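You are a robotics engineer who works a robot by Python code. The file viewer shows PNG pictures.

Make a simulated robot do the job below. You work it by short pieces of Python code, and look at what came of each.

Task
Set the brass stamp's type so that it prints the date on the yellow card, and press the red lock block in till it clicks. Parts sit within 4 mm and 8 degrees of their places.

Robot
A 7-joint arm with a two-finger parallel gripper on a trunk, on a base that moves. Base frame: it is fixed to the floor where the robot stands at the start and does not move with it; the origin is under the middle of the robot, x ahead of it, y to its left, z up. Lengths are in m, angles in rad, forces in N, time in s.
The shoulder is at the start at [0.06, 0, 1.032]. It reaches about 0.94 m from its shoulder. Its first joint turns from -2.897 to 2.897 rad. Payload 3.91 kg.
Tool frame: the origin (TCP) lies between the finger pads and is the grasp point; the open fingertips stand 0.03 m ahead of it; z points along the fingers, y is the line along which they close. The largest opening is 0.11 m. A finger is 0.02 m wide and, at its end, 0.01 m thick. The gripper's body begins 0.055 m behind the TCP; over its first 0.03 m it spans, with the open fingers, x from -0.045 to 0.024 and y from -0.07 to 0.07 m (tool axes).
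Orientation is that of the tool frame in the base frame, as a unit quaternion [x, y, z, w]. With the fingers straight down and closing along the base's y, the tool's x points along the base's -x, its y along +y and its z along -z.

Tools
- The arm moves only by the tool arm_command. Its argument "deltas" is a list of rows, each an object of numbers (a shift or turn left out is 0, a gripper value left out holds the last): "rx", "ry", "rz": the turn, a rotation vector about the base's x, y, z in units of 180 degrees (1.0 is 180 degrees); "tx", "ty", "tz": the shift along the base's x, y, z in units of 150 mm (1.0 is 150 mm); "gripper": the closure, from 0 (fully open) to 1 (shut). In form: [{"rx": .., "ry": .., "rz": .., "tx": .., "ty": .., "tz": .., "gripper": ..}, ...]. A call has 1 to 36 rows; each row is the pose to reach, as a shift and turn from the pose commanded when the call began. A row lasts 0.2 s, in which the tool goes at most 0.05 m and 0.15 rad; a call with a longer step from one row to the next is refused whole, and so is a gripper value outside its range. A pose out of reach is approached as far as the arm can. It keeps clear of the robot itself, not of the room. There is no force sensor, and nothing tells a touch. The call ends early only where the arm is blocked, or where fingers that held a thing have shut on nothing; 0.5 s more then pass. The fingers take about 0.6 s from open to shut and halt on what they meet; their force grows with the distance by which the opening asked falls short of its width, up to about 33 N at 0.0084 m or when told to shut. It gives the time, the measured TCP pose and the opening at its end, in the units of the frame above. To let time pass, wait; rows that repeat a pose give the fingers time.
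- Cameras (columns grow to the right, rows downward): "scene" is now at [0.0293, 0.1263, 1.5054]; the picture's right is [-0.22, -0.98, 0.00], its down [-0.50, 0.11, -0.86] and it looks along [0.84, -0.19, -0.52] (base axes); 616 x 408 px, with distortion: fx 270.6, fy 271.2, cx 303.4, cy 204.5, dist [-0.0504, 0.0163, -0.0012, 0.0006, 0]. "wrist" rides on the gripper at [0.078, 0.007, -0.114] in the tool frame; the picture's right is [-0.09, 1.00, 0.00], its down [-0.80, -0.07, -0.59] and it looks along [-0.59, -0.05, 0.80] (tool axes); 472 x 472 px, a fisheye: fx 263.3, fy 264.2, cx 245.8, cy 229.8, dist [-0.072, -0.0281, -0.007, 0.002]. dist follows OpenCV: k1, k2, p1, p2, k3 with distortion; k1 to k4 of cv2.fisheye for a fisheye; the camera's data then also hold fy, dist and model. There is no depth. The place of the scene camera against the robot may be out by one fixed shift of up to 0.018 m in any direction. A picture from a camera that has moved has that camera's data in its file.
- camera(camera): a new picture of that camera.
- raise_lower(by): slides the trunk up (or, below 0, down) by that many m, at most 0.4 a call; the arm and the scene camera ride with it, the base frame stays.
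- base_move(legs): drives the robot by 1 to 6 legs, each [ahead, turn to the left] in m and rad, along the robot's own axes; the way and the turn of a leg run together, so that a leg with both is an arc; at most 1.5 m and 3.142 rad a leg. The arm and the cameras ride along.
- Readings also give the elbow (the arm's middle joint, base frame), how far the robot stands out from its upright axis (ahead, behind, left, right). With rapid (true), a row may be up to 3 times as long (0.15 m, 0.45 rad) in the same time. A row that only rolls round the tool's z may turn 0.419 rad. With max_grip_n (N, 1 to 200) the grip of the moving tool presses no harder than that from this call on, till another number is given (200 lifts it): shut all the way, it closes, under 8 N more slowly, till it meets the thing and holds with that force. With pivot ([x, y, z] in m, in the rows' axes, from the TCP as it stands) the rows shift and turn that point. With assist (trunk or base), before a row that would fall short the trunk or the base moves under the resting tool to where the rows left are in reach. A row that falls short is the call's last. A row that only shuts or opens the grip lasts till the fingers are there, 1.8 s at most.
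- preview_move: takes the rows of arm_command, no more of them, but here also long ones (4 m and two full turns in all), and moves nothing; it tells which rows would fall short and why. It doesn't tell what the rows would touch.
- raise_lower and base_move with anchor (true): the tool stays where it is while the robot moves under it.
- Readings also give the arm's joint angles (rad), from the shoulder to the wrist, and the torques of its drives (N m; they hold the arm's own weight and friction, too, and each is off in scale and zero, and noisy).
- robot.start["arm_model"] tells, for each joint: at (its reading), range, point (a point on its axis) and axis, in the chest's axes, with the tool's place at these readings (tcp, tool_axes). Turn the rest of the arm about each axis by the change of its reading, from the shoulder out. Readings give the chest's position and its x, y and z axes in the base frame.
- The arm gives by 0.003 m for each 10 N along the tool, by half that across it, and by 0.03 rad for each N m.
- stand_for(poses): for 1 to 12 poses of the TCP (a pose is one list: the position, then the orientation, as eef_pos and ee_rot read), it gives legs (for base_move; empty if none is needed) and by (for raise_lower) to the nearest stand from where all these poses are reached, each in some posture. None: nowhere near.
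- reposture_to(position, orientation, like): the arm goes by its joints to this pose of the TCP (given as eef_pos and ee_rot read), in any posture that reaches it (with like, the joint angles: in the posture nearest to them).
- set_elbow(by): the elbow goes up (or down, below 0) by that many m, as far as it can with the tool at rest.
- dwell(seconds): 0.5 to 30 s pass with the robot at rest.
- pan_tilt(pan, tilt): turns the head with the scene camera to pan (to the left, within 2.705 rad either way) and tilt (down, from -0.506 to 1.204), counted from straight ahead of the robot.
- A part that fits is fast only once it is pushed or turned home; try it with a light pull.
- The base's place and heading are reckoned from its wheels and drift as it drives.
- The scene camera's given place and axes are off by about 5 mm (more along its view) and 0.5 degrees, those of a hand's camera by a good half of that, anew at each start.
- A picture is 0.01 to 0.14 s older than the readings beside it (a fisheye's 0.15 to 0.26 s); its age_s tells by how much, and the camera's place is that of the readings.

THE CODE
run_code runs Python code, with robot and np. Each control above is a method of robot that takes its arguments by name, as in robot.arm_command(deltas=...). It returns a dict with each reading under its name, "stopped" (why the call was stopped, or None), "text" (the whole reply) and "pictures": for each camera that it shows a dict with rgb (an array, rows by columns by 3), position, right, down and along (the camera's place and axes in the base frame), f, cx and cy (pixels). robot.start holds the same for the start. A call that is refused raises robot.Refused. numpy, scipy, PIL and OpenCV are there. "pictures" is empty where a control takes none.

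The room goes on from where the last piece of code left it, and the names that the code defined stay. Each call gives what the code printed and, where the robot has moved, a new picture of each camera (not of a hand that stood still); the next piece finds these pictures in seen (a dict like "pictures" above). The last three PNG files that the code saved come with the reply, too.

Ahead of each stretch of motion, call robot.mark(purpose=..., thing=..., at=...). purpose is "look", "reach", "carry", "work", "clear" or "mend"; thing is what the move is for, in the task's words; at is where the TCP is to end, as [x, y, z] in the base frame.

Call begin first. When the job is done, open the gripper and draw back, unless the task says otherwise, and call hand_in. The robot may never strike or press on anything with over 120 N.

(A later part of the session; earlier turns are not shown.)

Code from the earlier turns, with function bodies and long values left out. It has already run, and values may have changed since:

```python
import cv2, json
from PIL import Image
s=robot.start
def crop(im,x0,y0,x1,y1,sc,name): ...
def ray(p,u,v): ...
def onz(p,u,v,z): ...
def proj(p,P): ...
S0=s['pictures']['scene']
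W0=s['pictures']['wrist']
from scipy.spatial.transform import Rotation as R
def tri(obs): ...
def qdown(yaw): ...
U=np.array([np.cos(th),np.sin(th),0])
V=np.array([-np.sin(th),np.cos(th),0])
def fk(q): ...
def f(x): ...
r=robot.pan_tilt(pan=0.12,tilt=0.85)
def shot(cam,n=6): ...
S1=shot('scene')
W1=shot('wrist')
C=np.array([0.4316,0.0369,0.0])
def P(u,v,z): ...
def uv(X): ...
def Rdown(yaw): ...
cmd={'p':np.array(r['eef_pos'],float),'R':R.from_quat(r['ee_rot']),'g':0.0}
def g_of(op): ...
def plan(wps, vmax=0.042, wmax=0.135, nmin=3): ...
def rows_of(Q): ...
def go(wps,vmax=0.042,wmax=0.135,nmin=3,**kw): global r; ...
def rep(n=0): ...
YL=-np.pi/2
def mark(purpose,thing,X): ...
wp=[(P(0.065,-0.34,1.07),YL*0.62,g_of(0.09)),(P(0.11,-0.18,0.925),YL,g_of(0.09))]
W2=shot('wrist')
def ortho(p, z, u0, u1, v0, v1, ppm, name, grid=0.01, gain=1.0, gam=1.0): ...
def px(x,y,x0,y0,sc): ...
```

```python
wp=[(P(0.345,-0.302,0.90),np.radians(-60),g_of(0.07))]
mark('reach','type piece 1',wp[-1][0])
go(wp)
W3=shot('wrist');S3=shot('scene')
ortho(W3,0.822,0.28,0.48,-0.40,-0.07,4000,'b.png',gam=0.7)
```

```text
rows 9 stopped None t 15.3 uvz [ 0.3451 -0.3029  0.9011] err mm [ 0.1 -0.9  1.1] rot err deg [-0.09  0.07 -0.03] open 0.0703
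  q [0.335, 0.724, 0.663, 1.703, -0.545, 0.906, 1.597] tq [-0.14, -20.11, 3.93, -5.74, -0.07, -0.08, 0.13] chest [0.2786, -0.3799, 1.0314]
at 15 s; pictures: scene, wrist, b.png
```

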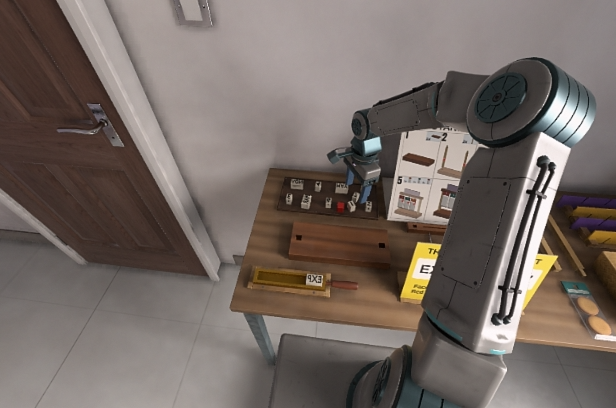

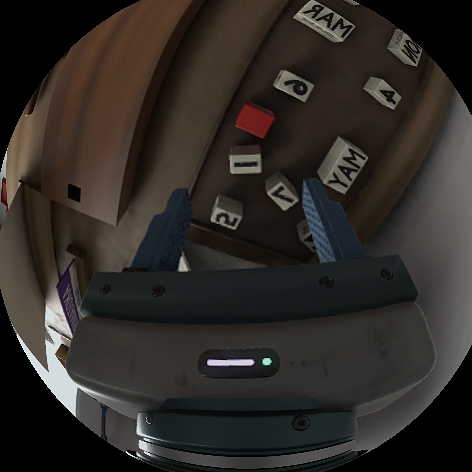

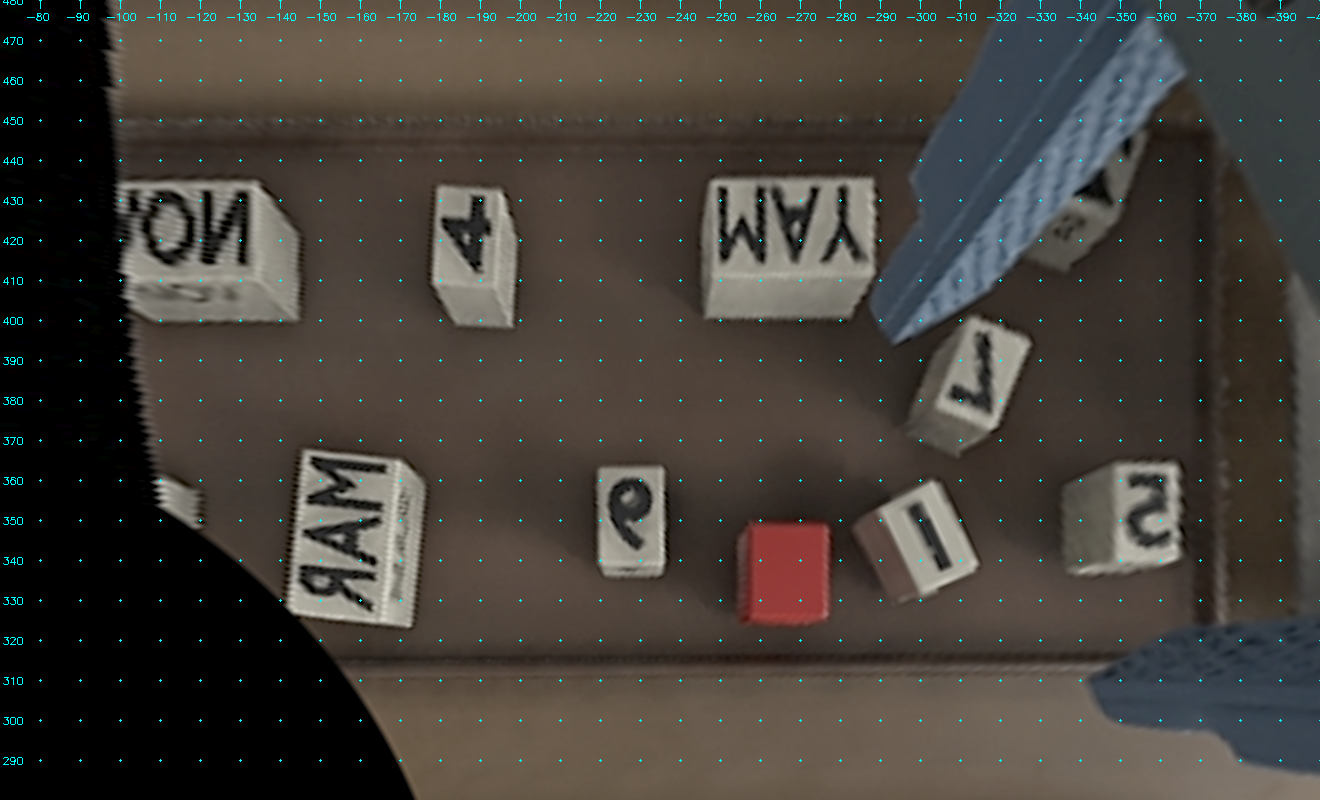

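```python
W3=shot('wrist',16)
ortho(W3,0.822,0.32,0.445,-0.375,-0.25,9000,'a.png',gam=0.7)
o=ortho(W3,0.822,0.315,0.375,-0.19,-0.13,9000,None,grid=0,gam=0.7);Image.fromarray(np.rot90(o,-1)).save('b.png')
def opix(p,z,u1,v1,ppm,x,y): return (p,*proj(p,P(u1-y/ppm,v1-x/ppm,z))[0])
for n,a,b in [('red BL',(757,420),(750,523)),('red BR',(836,420),(829,524)),('red FR',(831,518),(829,620)),('MAY BL',(728,65),(709,178)),('MAY FL',(715,165),(703,273)),('MAY FL bot',(668,281),(704,318)),('MAY FR bot',(815,283),(853,318)),('MAR BL',(318,324),(303,450)),('MAR BR',(416,343),(402,460)),('9 BL',(607,353),(598,467)),('9 BR',(678,350),(665,467)),('4 FL bot',(420,285),(454,325)),('1 top',(946,375),(934,479)),('1 right',(987,460),(979,566))]:
    X,e=tri([opix(W2,0.822,0.45,-0.07,4000,*a),opix(W3,0.822,0.48,-0.07,4000,*b)]);print(n,uv(X),np.round(e,4))
print(uv(W2['position']),uv(W3['position']))
```

```text
red BL [ 0.3486 -0.2594  0.8196] [0.0019 0.0019]
red BR [ 0.3485 -0.2794  0.8195] [0.0018 0.0018]
red FR [ 0.3245 -0.2793  0.8184] [0.0014 0.0014]
MAY BL [ 0.432  -0.2488  0.8248] [0.0023 0.0023]
MAY FL [ 0.4102 -0.2473  0.8223] [0.002 0.002]
MAY FL bot [ 0.4092 -0.2496  0.7994] [0.0024 0.0024]
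MAY FR bot [ 0.4104 -0.2916  0.7974] [0.0021 0.0021]
MAR BL [ 0.3659 -0.1482  0.8256] [0.0009 0.0009]
MAR BR [ 0.3635 -0.1724  0.824 ] [0.0015 0.0015]
9 BL [ 0.3623 -0.2206  0.8225] [0.0013 0.0013]
9 BR [ 0.3619 -0.2375  0.8235] [0.0015 0.0015]
4 FL bot [ 0.406  -0.1805  0.8016] [0.0024 0.0024]
1 top [ 0.3596 -0.3064  0.8197] [0.0023 0.0023]
1 right [ 0.338  -0.3174  0.8194] [0.0017 0.0017]
[ 0.1172 -0.1019  1.0386] [ 0.3132 -0.2312  1.0153]
at 15 s; pictures: a.png, b.png
```

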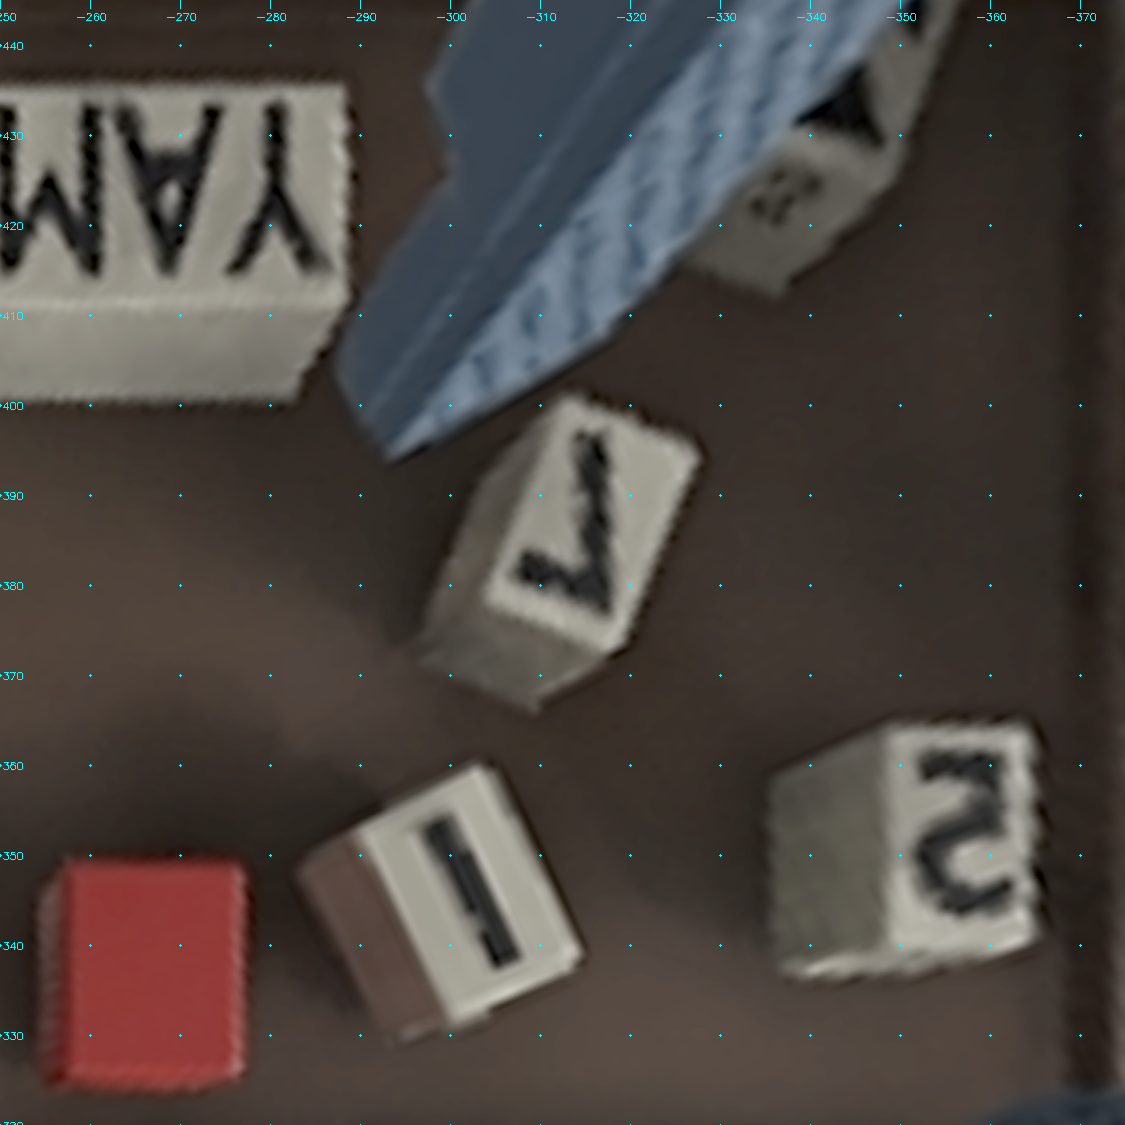

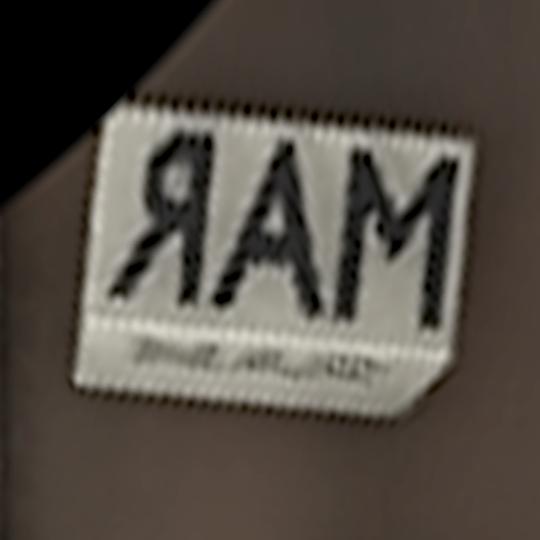

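```python
S3=shot('scene',16)
def cc(p,x0,y0,x1,y1,sc,gam=0.8):
    c=cv2.resize(p['rgb'][y0:y1,x0:x1],None,fx=sc,fy=sc,interpolation=cv2.INTER_LANCZOS4)
    return np.clip(255*(c/255.)**gam*1.1,0,255).astype(np.uint8)
Image.fromarray(np.vstack([cc(S1,322,188,376,216,22),cc(S3,322,188,376,216,22)])).save('a.png')
Image.fromarray(cc(W2,398,175,468,285,12)).save('b.png')
Image.fromarray(cc(S0,305,220,350,255,24)).save('c.png')
```

```text
at 15 s; pictures: a.png, b.png, c.png
```

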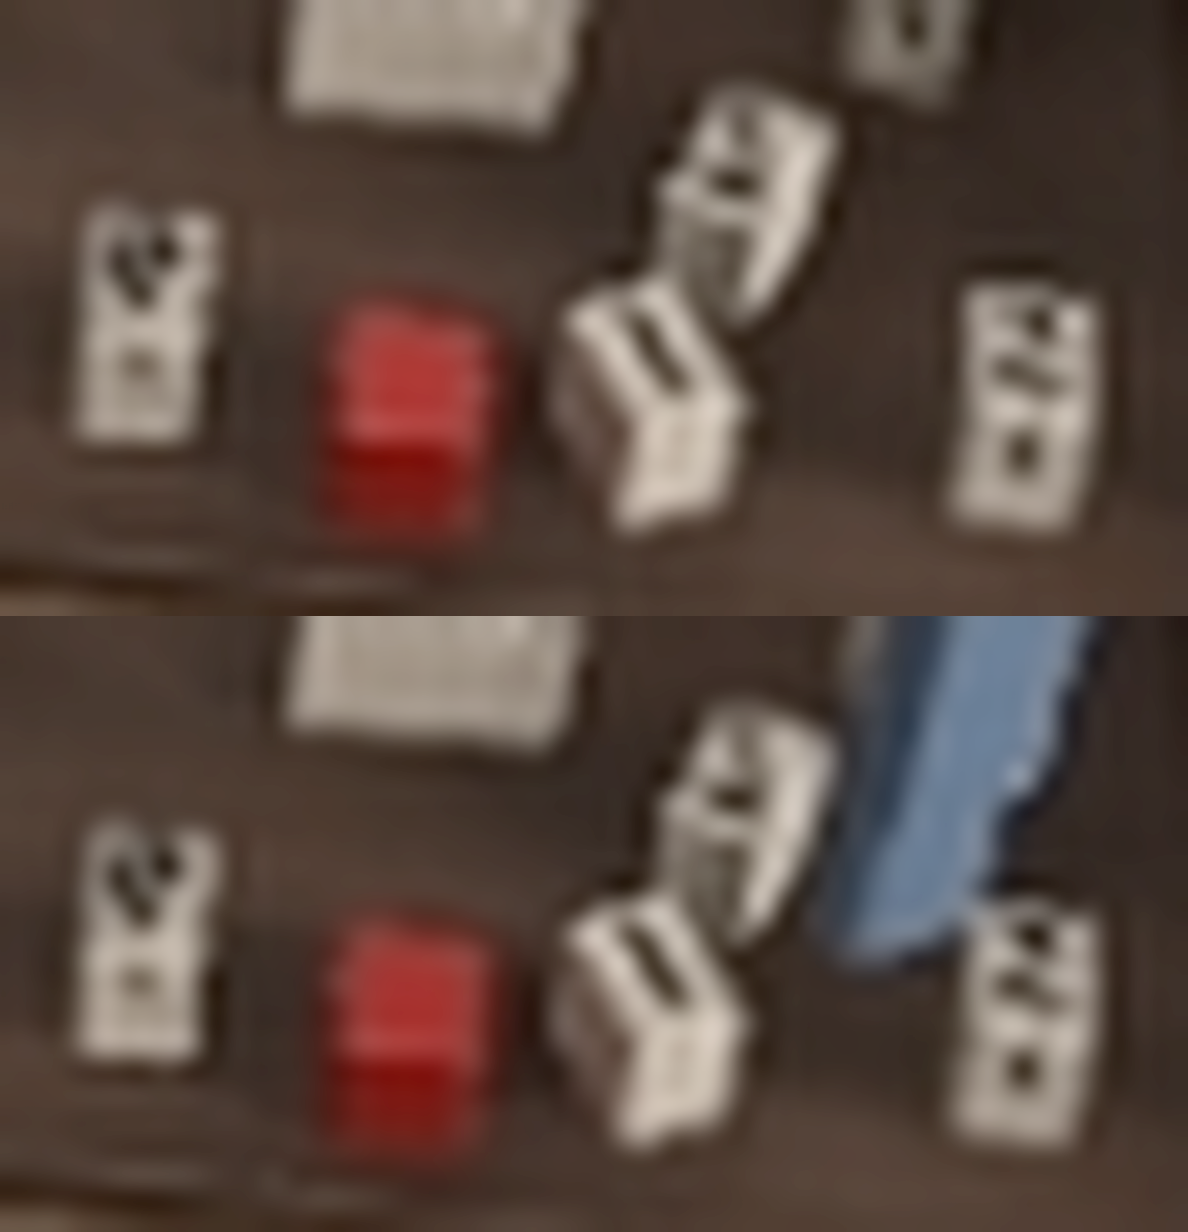

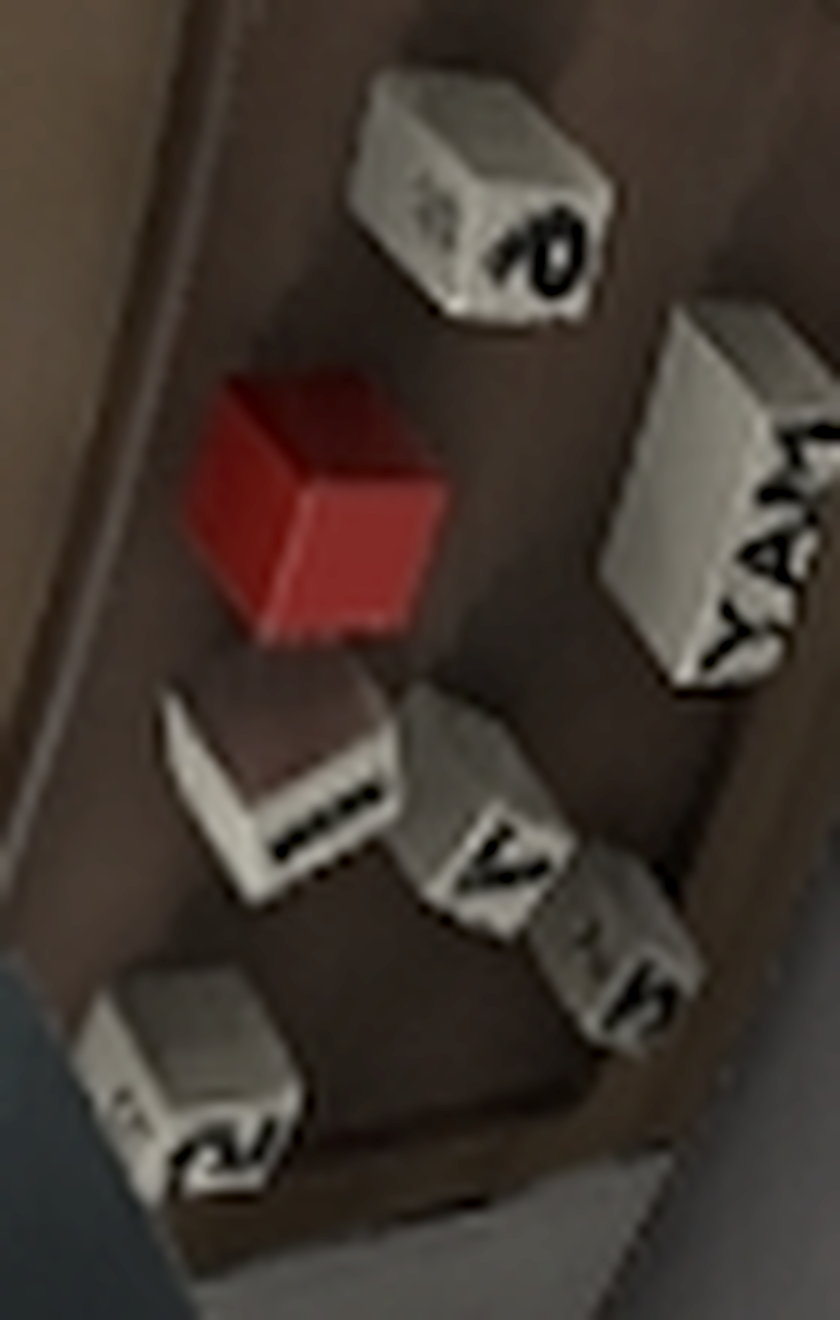

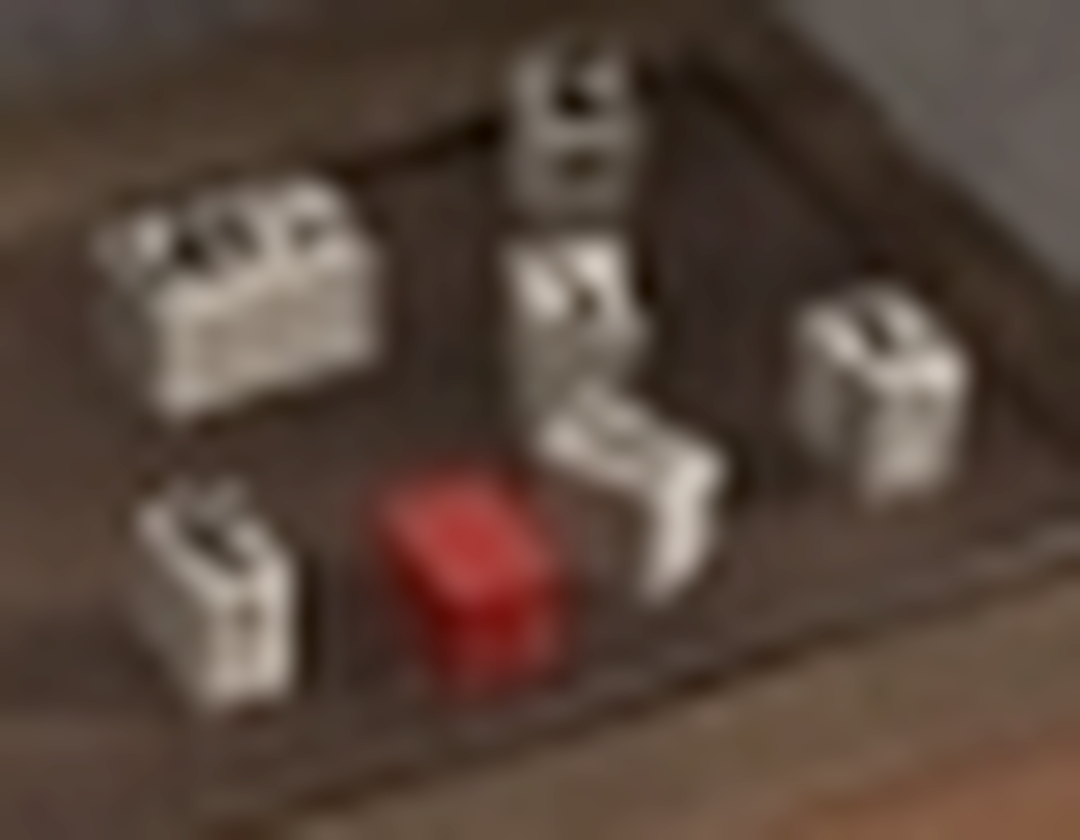

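```python
def camfor(pan,tilt):
    a=0.2239+pan
    al=np.array([np.cos(a)*np.cos(tilt),np.sin(a)*np.cos(tilt),-np.sin(tilt)]);ri=np.array([np.sin(a),-np.cos(a),0])
    p=dict(S3);p.update(along=al,right=ri,down=np.cross(al,ri));return p
best=[]
Hc=P(0.335,-0.308,0.815);St=P(0.062,-0.12,0.83)
for pan in np.arange(-1.3,1.6,0.05):
  for tilt in np.arange(0,1.2,0.05):
    p=camfor(pan,tilt)
    pts=np.array([Hc,Hc+0.01*V,Hc+[0,0,.01],St,St+0.01*V,St+[0,0,.01],P(0.05,-0.04,0.82),P(0.05,-0.24,0.82)])
    if np.min((pts-p['position'])@p['along'])<0.3: continue
    m=proj(p,pts)
    if m.min()<22 or m[:,0].max()>594 or m[:,1].max()>386: continue
    a1=abs(np.linalg.det(m[1:3]-m[0]));a2=abs(np.linalg.det(m[4:6]-m[3]))
    best.append((a1*a1*a2,a1,a2,pan,tilt))
best.sort(reverse=True);print(np.round(best[:6],2));print(np.round(min(best),2))
mark('look','type piece 1',cmd['p'])
r_=robot.pan_tilt(pan=float(best[0][3]),tilt=float(best[0][4]))
S4=shot('scene',12)
m=proj(S4,Hc)[0].astype(int);print(m,S4['position'])
Image.fromarray(cc(S4,max(0,m[0]-45),max(0,m[1]-35),m[0]+45,m[1]+35,13)).save('a.png')
```

```text
[[4.94674e+03 2.38700e+01 8.68000e+00 1.50000e+00 1.05000e+00]
 [4.55849e+03 2.31000e+01 8.54000e+00 1.55000e+00 1.10000e+00]
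 [4.52611e+03 2.25300e+01 8.92000e+00 1.30000e+00 9.00000e-01]
 [4.38717e+03 2.24200e+01 8.72000e+00 1.35000e+00 9.50000e-01]
 [4.21917e+03 2.22000e+01 8.56000e+00 1.40000e+00 1.00000e+00]
 [4.14987e+03 2.22000e+01 8.42000e+00 1.60000e+00 1.15000e+00]]
[ 2.6476e+02  6.4100e+00  6.4500e+00 -5.0000e-02  9.5000e-01]
[650 424] [ 0.1591 -0.1733  1.4573]
at 17 s; pictures: scene, wrist, a.png
```

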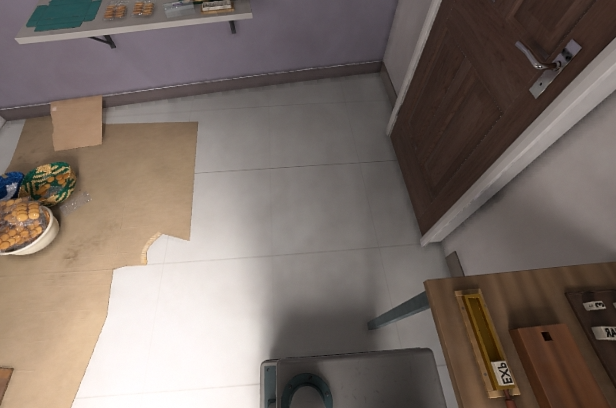

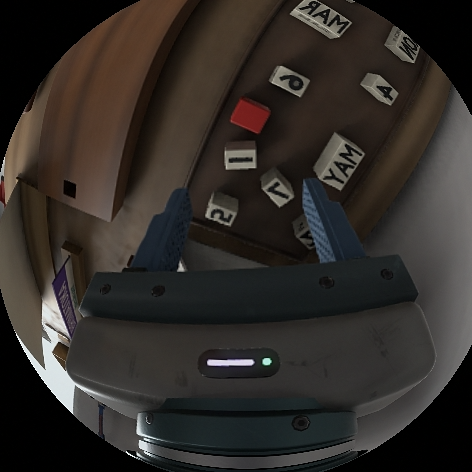

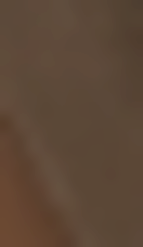

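```python
print(r['text']);print(r_['text'])
rc=robot.camera(camera='wrist');print(rc['text'])
W4=shot('wrist',8)
for p in (W3,W4): print({k:v for k,v in p.items() if k in('position','right','along')})
print(S0['position'],S1['position'],S3['position'],S4['position'],S3['along'],S4['along'])
ortho(W4,0.822,0.32,0.445,-0.375,-0.25,9000,'a.png',gam=0.7)
```

```text
t: 15.3
eef_pos: [0.836, -0.1806, 0.9011]
ee_rot: [0.399, 0.917, -0.001, 0.0]
opening: 0.0703
joint angles: [0.335, 0.724, 0.663, 1.703, -0.545, 0.906, 1.597]
joint torques: [-0.14, -20.11, 3.93, -5.74, -0.07, -0.08, 0.13]
elbow: [0.6119, -0.3762, 1.2974]
joints allow a turn about the tool's z of: [2.618, -5.061]
trunk travel left (down, up): [-0.477, 0.133]
robot x, y, heading: [0.2822, -0.3812, 0.221]
stands out: [0.649, 0.257, 0.258, 0.258]
chest position: [0.2786, -0.3799, 1.0314]
chest axes: [[0.9751, 0.222, -0.0002], [-0.222, 0.9751, -0.0001], [0.0002, 0.0001, 1.0]]
head pan, tilt: [0.119, 0.852]
t: 17.2
eef_pos: [0.8355, -0.1805, 0.9013]
ee_rot: [0.4, 0.916, 0.0, 0.001]
opening: 0.0703
joint angles: [0.335, 0.723, 0.663, 1.705, -0.545, 0.904, 1.6]
joint torques: [-0.24, -19.51, 3.66, -6.13, 0.02, 0.0, 0.1]
elbow: [0.6109, -0.3706, 1.2962]
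trunk travel left (down, up): [-0.477, 0.133]
robot x, y, heading: [0.2822, -0.3812, 0.221]
stands out: [0.649, 0.257, 0.258, 0.258]
chest position: [0.2785, -0.3799, 1.0314]
chest axes: [[0.975, 0.222, -0.0001], [-0.222, 0.975, -0.0001], [0.0001, 0.0001, 1.0]]
head pan, tilt: [1.497, 1.052]
taken
{'position': array([ 0.7888, -0.1179,  1.0153]), 'right': array([7.886e-01, 6.149e-01, 7.000e-04]), 'along': array([ 0.3653, -0.4675, -0.805 ])}
{'position': array([ 0.7883, -0.1172,  1.0158]), 'right': array([0.7898, 0.6133, 0.0016]), 'along': array([ 0.366 , -0.4692, -0.8037])}
[0.0293 0.1263 1.5054] [ 0.2575 -0.2185  1.4742] [ 0.2578 -0.2183  1.4744] [ 0.1591 -0.1733  1.4573] [ 0.6204  0.2218 -0.7522] [-0.0749  0.4905 -0.8682]
at 17 s; pictures: a.png
```

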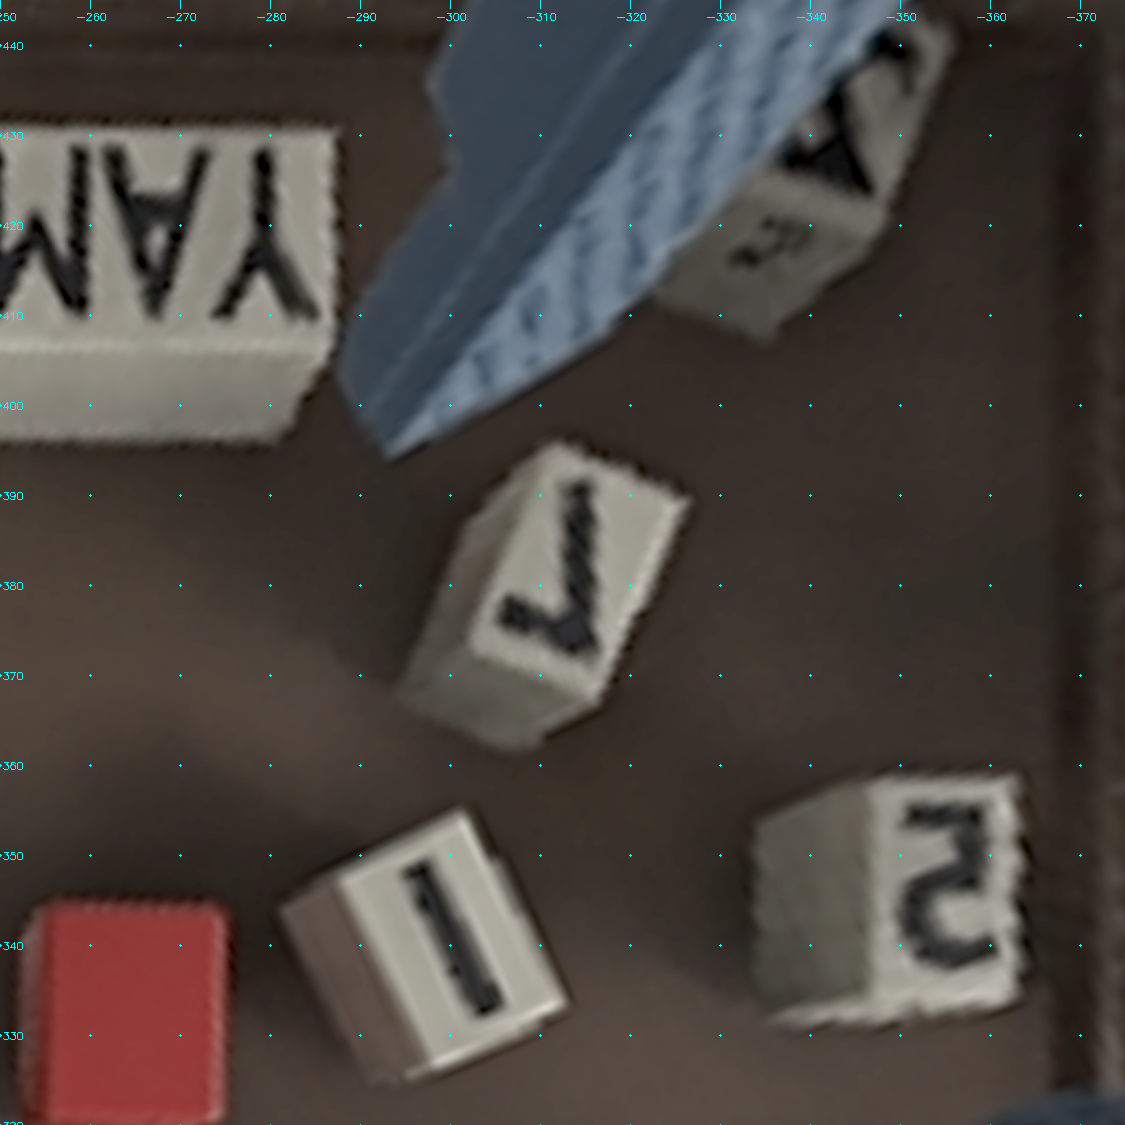

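```python
def camfor(pan,tilt):
    a=0.2239+pan
    al=np.array([np.cos(a)*np.cos(tilt),np.sin(a)*np.cos(tilt),-np.sin(tilt)]);ri=np.array([np.sin(a),-np.cos(a),0])
    rr=np.polyval(np.polyfit([.543,.852,1.052],[.107,.092,.077],2),tilt);zz=np.polyval(np.polyfit([.543,.852,1.052],[.4733,.443,.4259],2),tilt)
    pos=np.array([0.2785,-0.3799,1.0314])+R.from_euler('z',0.2239).apply([-0.076+rr*np.cos(pan),0.151+rr*np.sin(pan),zz])
    p=dict(S3);p.update(along=al,right=ri,down=np.cross(al,ri),position=pos);return p
print(proj(camfor(1.497,1.052),Hc))
best=[]
for pan in np.arange(-1.3,1.6,0.05):
  for tilt in np.arange(0.2,1.2,0.05):
    p=camfor(pan,tilt)
    pts=np.array([Hc,Hc+0.01*V,Hc+[0,0,.01],St,St+0.01*V,St+[0,0,.01],P(0.05,-0.04,0.82),P(0.05,-0.23,0.82),P(0.43,-0.35,0.82)])
    if np.min((pts-p['position'])@p['along'])<0.3: continue
    m=proj(p,pts)
    if m.min()<18 or m[:,0].max()>598 or m[:,1].max()>392: continue
    a1=abs(np.linalg.det(m[1:3]-m[0]));a2=abs(np.linalg.det(m[4:6]-m[3]))
    best.append((a1*a1*a2,a1,a2,pan,tilt))
best.sort(reverse=True);print(np.round(best[:4],2))
b=[x for x in best if x[3]>0][0]
r_=robot.pan_tilt(pan=float(b[3]),tilt=float(b[4]))
S5=shot('scene',12);W5=shot('wrist',8)
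m=proj(S5,Hc)[0].astype(int);print(m,S5['position'])
Image.fromarray(cc(S5,max(0,m[0]-45),max(0,m[1]-45),m[0]+45,m[1]+25,13)).save('a.png')
```

```text
[[649.63475404 423.60363298]]
[[ 2.96660e+03  1.42000e+01  1.47200e+01 -1.25000e+00  1.15000e+00]
 [ 2.73955e+03  1.67400e+01  9.77000e+00  1.00000e+00  8.50000e-01]
 [ 2.53312e+03  1.34500e+01  1.40100e+01 -1.20000e+00  1.15000e+00]
 [ 2.52255e+03  1.60600e+01  9.77000e+00  9.50000e-01  8.00000e-01]]
[554 328] [ 0.202  -0.1625  1.4746]
at 19 s; pictures: scene, wrist, a.png
```

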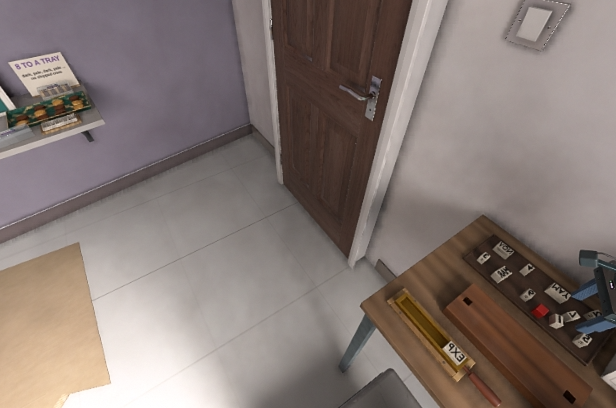

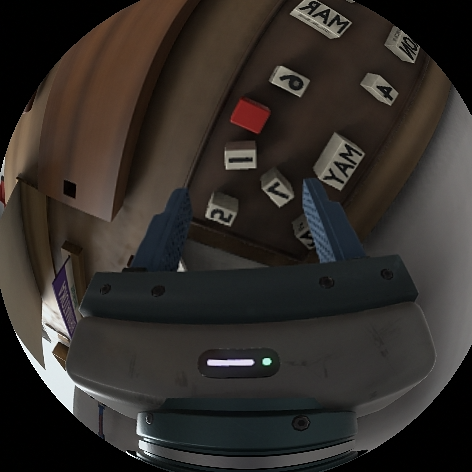

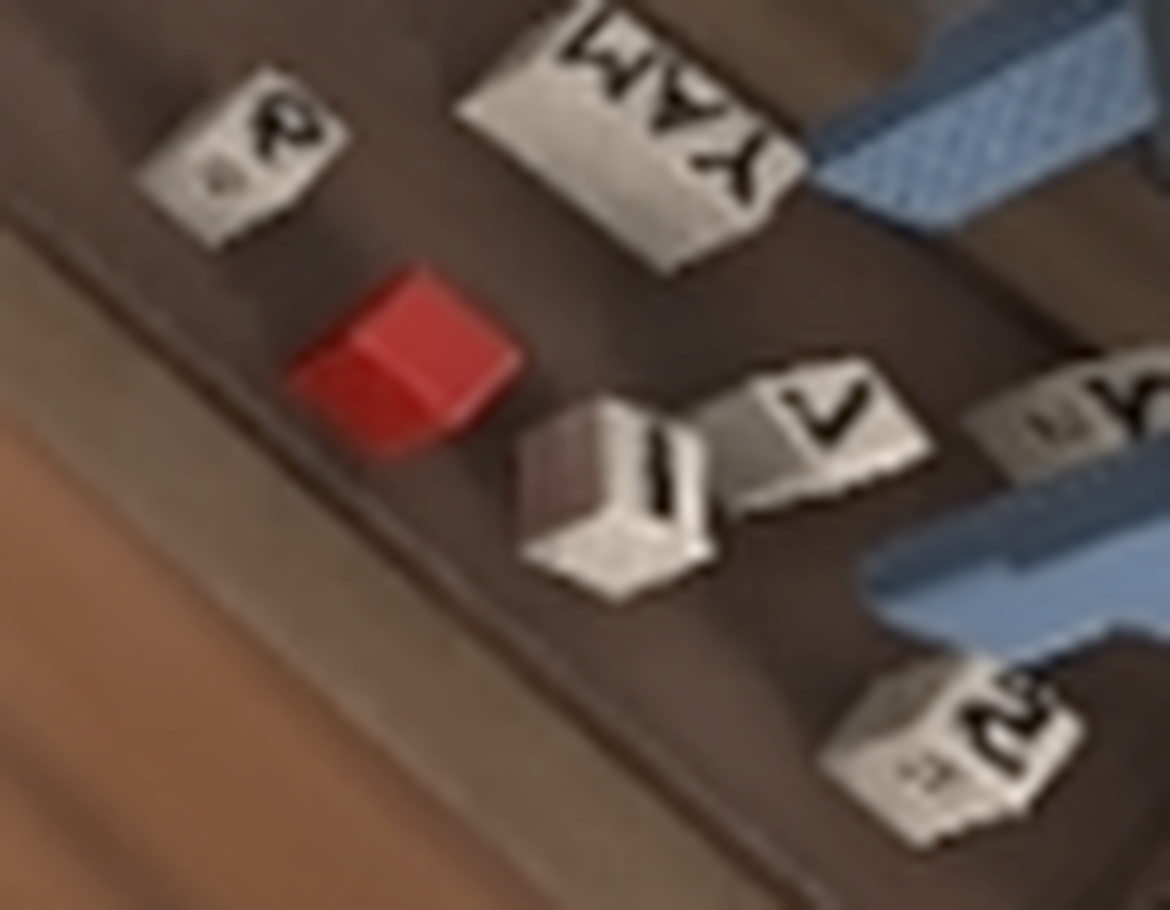

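```python
def toolcam(p):
    q=dict(p);al=np.array([-0.5923,-0.0512,0.8041]);ri=np.array([-0.0883,0.9961,-0.0016]);q.update(position=np.array([0.078,0.007,-0.114]),along=al,right=ri,down=np.cross(al,ri));return q
for p,rr_ in ((W0,s),(W5,r_)):
    Rt=R.from_quat(rr_['ee_rot']).inv();print(Rt.apply(p['position']-rr_['eef_pos']).round(4),Rt.apply(p['right']).round(4),Rt.apply(p['along']).round(4))
def draw(o,p,segs,x0,y0,sc,col=(0,255,0)):
    for a,b in segs:
        m=proj(p,np.linspace(a,b,8));m=((m-[x0,y0]+.5)*sc-.5)
        cv2.polylines(o,[np.round(m*16).astype(np.int32)],False,col,1,cv2.LINE_AA,4)
    return o
outs=[]
for p,op in ((W0,0.1101),(W2,0.0908),(W5,0.0703)):
    o=cc(p,130,165,380,275,6,0.55);segs=[]
    for sg in (-1,1):
        y=sg*op/2
        segs+=[([.01,y,.03],[-.01,y,.03]),([.01,y,.03],[.01,y,-.03]),([-.01,y,.03],[-.01,y,-.03]),([.01,y,.03],[.01,y+sg*.01,.03])]
    outs.append(draw(o,toolcam(p),segs,130,165,6))
Image.fromarray(np.vstack(outs[:1]+outs[2:])).save('a.png')
```

```text
[ 0.0772  0.0082 -0.1132] [-0.0883  0.9961 -0.0014] [-0.5907 -0.0512  0.8053]
[ 0.0783  0.0085 -0.1146] [-8.700e-02  9.962e-01 -6.000e-04] [-0.5914 -0.0512  0.8047]
at 19 s; pictures: a.png
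```

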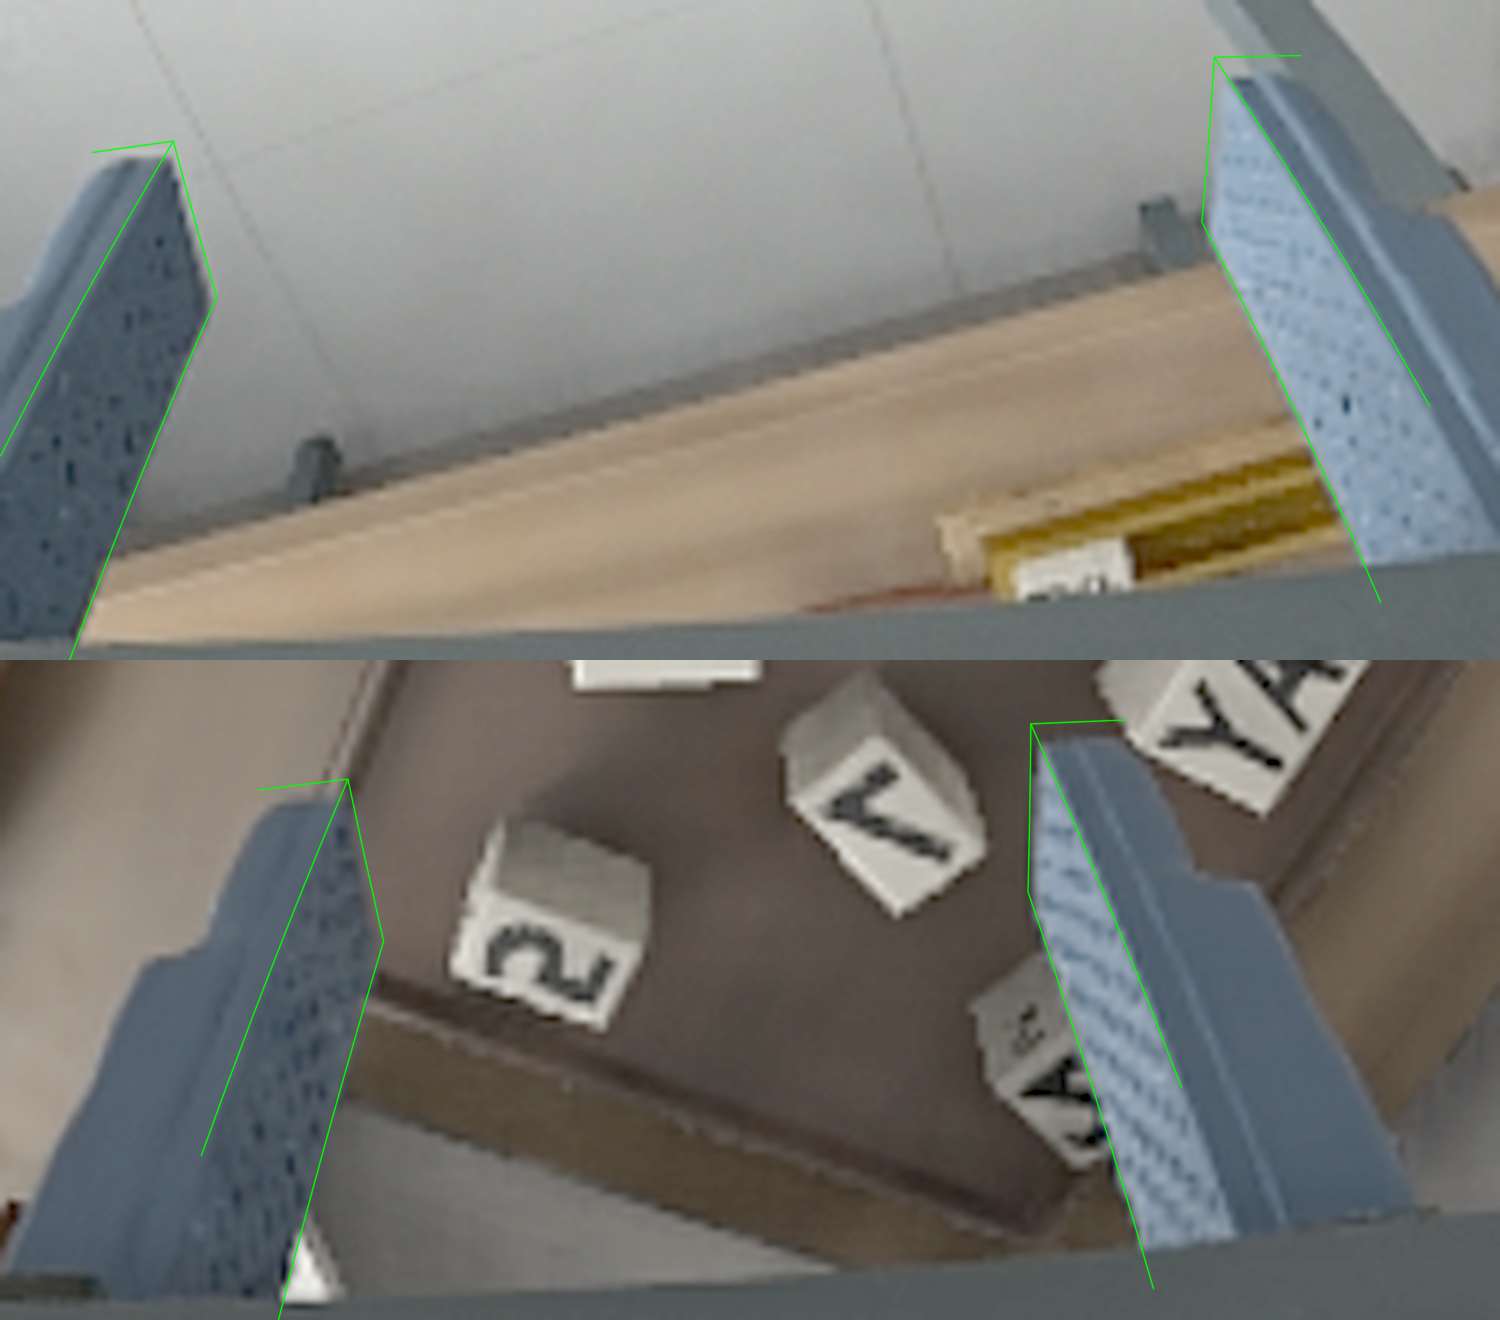

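```python
Image.fromarray(cc(S5,380,280,490,390,11)).save('a.png')
Image.fromarray(cc(W2,175,145,250,225,14,0.55)).save('b.png')
Image.fromarray(cc(W1,420,135,472,190,16,0.7)).save('c.png')
```

```text
at 19 s; pictures: a.png, b.png, c.png
```

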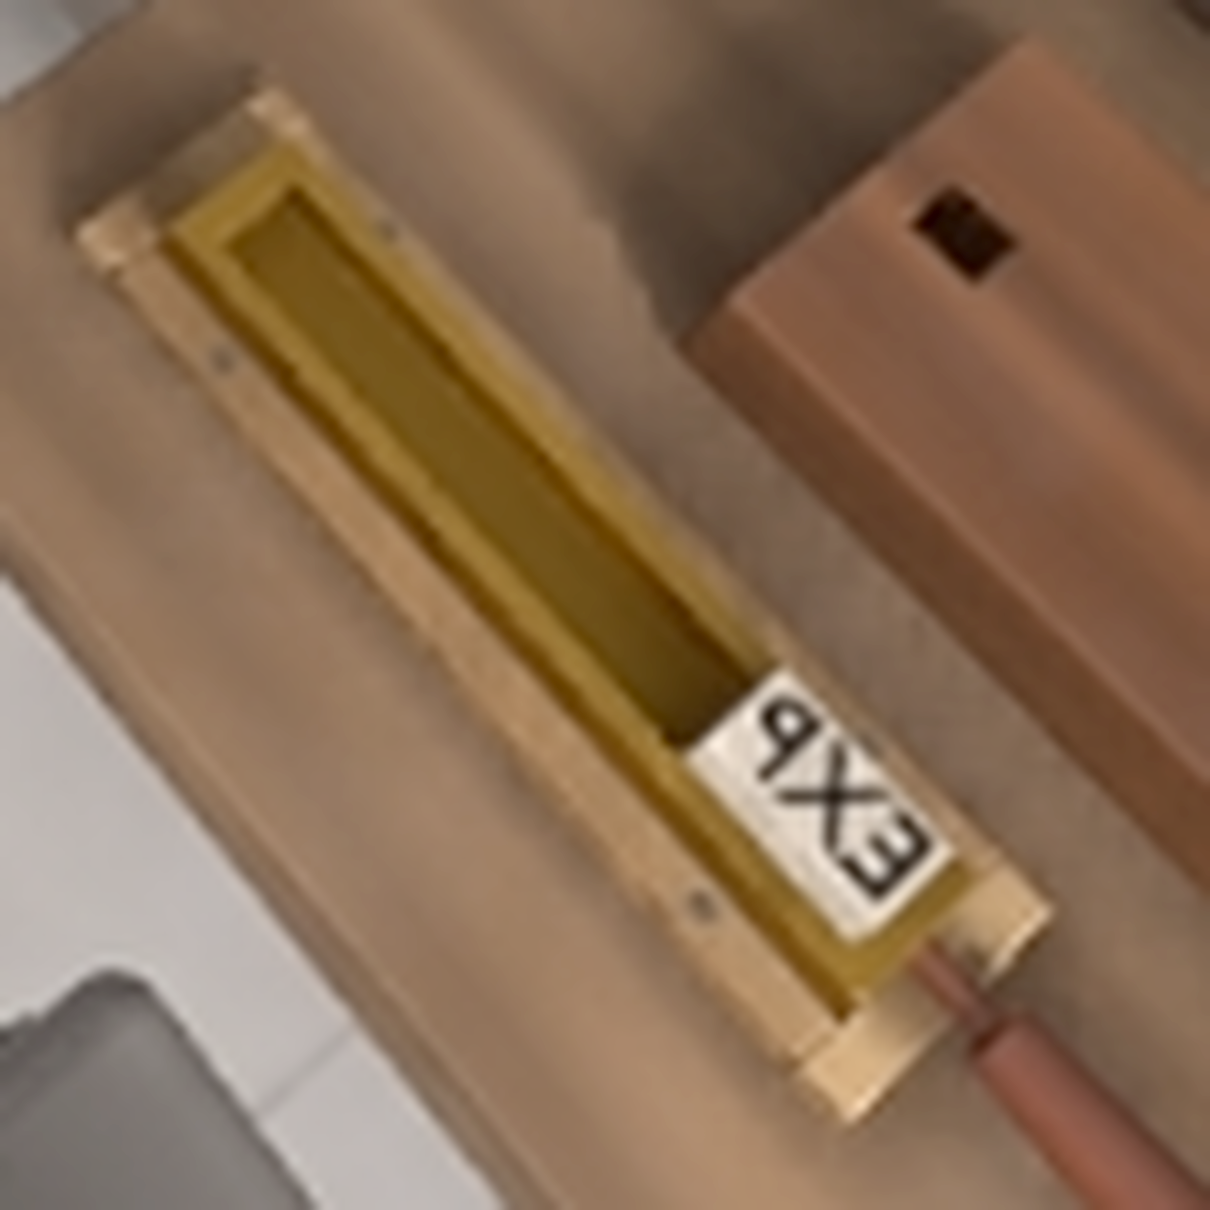

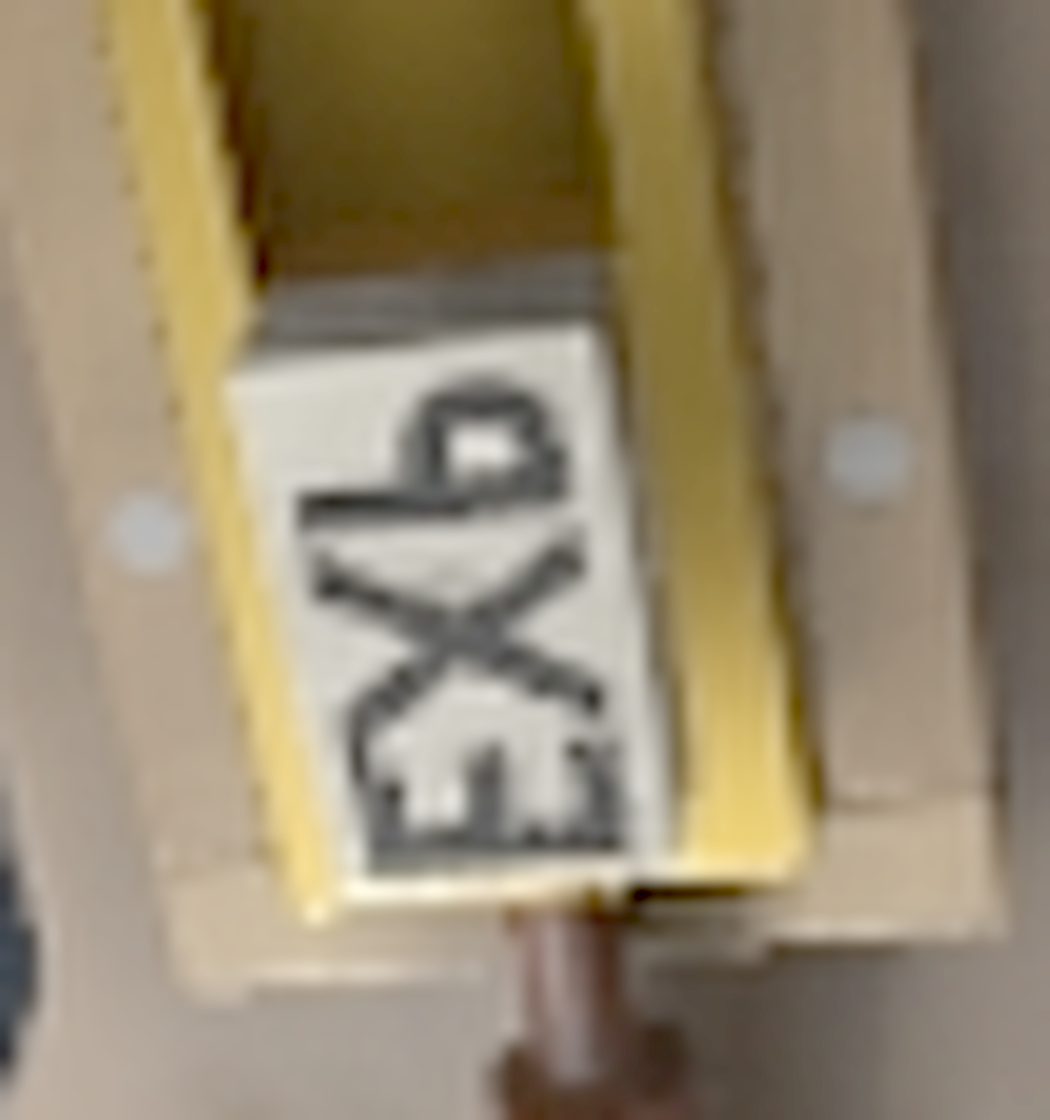

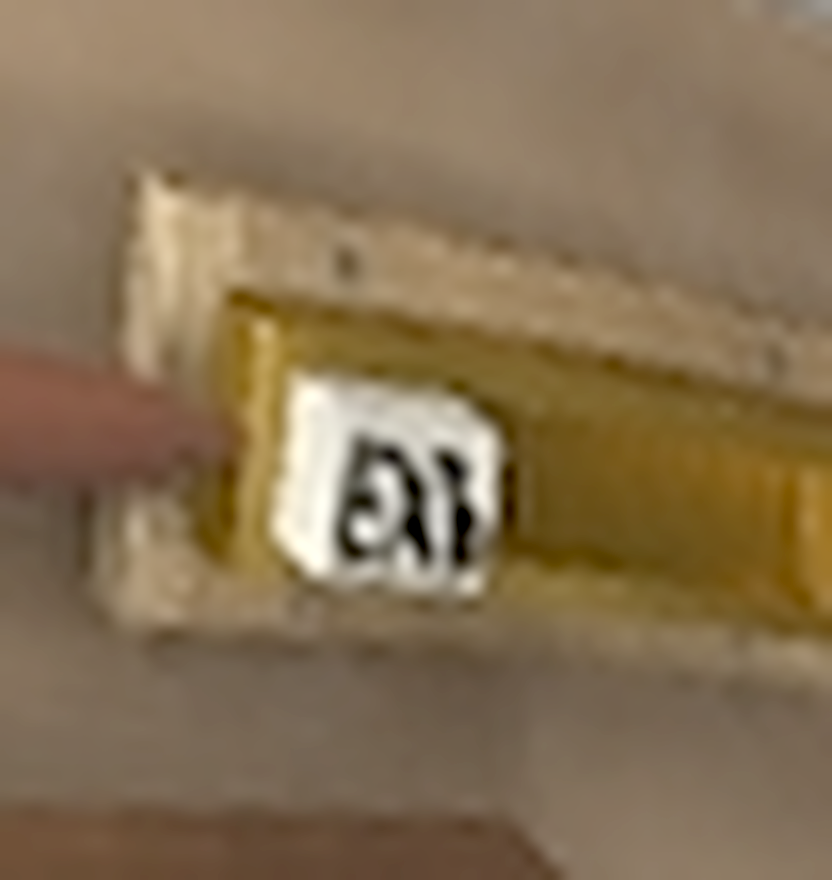

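```python
for zb in (0.828,):
    for a,b in (((686,752),(783,668)),((852,942),(955,850))):
        A=uv(onz(S5,*px(*a,380,280,11),zb))
        print(A,[(h,(uv(onz(S5,*px(*b,380,280,11),zb+h))-A)[:2].round(4)) for h in (0.010,0.014,0.018)])
    A=uv(onz(W1,*px(290,378,420,135,16),zb))
    print(A,[(h,(uv(onz(W1,*px(482,597,420,135,16),zb+h))-A)[:2].round(4)) for h in (0.010,0.014,0.018)])
print('screw FR',uv(tri([(W1,*px(346,262,420,135,16)),(W2,*px(148,532,175,145,14))])[0]),uv(tri([(S5,*px(701,906,380,280,11)),(W1,*px(346,262,420,135,16))])[0]))
print('exp TL',uv(tri([(W1,*px(482,597,420,135,16)),(W2,*px(592,325,175,145,14))])[0]),uv(tri([(S5,*px(783,668,380,280,11)),(W1,*px(482,597,420,135,16))])[0]))
for n,a,b in [('red BL',(420,265),(45,901)),('red BR',(525,355),(227,904)),('1 BL',(605,395),(333,875)),('1 FR',(715,550),(569,1005)),('7 BR',(935,442),(692,498)),('7 BL',(865,355),(556,440)),('MAY BR',(812,163),(335,129)),('MAY FR bot',(665,275),(277,441))]:
    X,e=tri([(S5,*px(*a,509,283,13)),opix(W4,0.822,0.445,-0.25,9000,*b)]);print(n,uv(X),np.round(e,4))
Image.fromarray(cc(W1,405,230,455,290,18,0.7)).save('c.png')
```

```text
[ 0.0682 -0.184   0.828 ] [(0.01, array([ 0.0238, -0.0001])), (0.014, array([0.0216, 0.0002])), (0.018, array([0.0193, 0.0005]))]
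[ 0.0676 -0.2246  0.828 ] [(0.01, array([0.025 , 0.0002])), (0.014, array([0.0228, 0.0007])), (0.018, array([0.0205, 0.0012]))]
[ 0.0598 -0.2356  0.828 ] [(0.01, array([0.024, 0.043])), (0.014, array([0.0222, 0.0386])), (0.018, array([0.0205, 0.0341]))]
screw FR [ 0.0475 -0.208   0.8098] [ 0.0522 -0.2061  0.8102]
exp TL [ 0.0852 -0.1867  0.8329] [ 0.0903 -0.1846  0.8331]
red BL [ 0.3412 -0.2522  0.8443] [0. 0.]
red BR [ 0.3411 -0.271   0.8434] [0.0008 0.0008]
1 BL [ 0.3438 -0.2818  0.8452] [0.0015 0.0015]
1 FR [ 0.3314 -0.3056  0.845 ] [0.002 0.002]
7 BR [ 0.3809 -0.3171  0.8476] [0.0028 0.0028]
7 BL [ 0.385  -0.3025  0.8504] [0.0025 0.0025]
MAY BR [ 0.4109 -0.2794  0.8557] [0.0019 0.0019]
MAY FR bot [ 0.3935 -0.2806  0.8286] [0.0015 0.0015]
at 19 s; pictures: c.png
```

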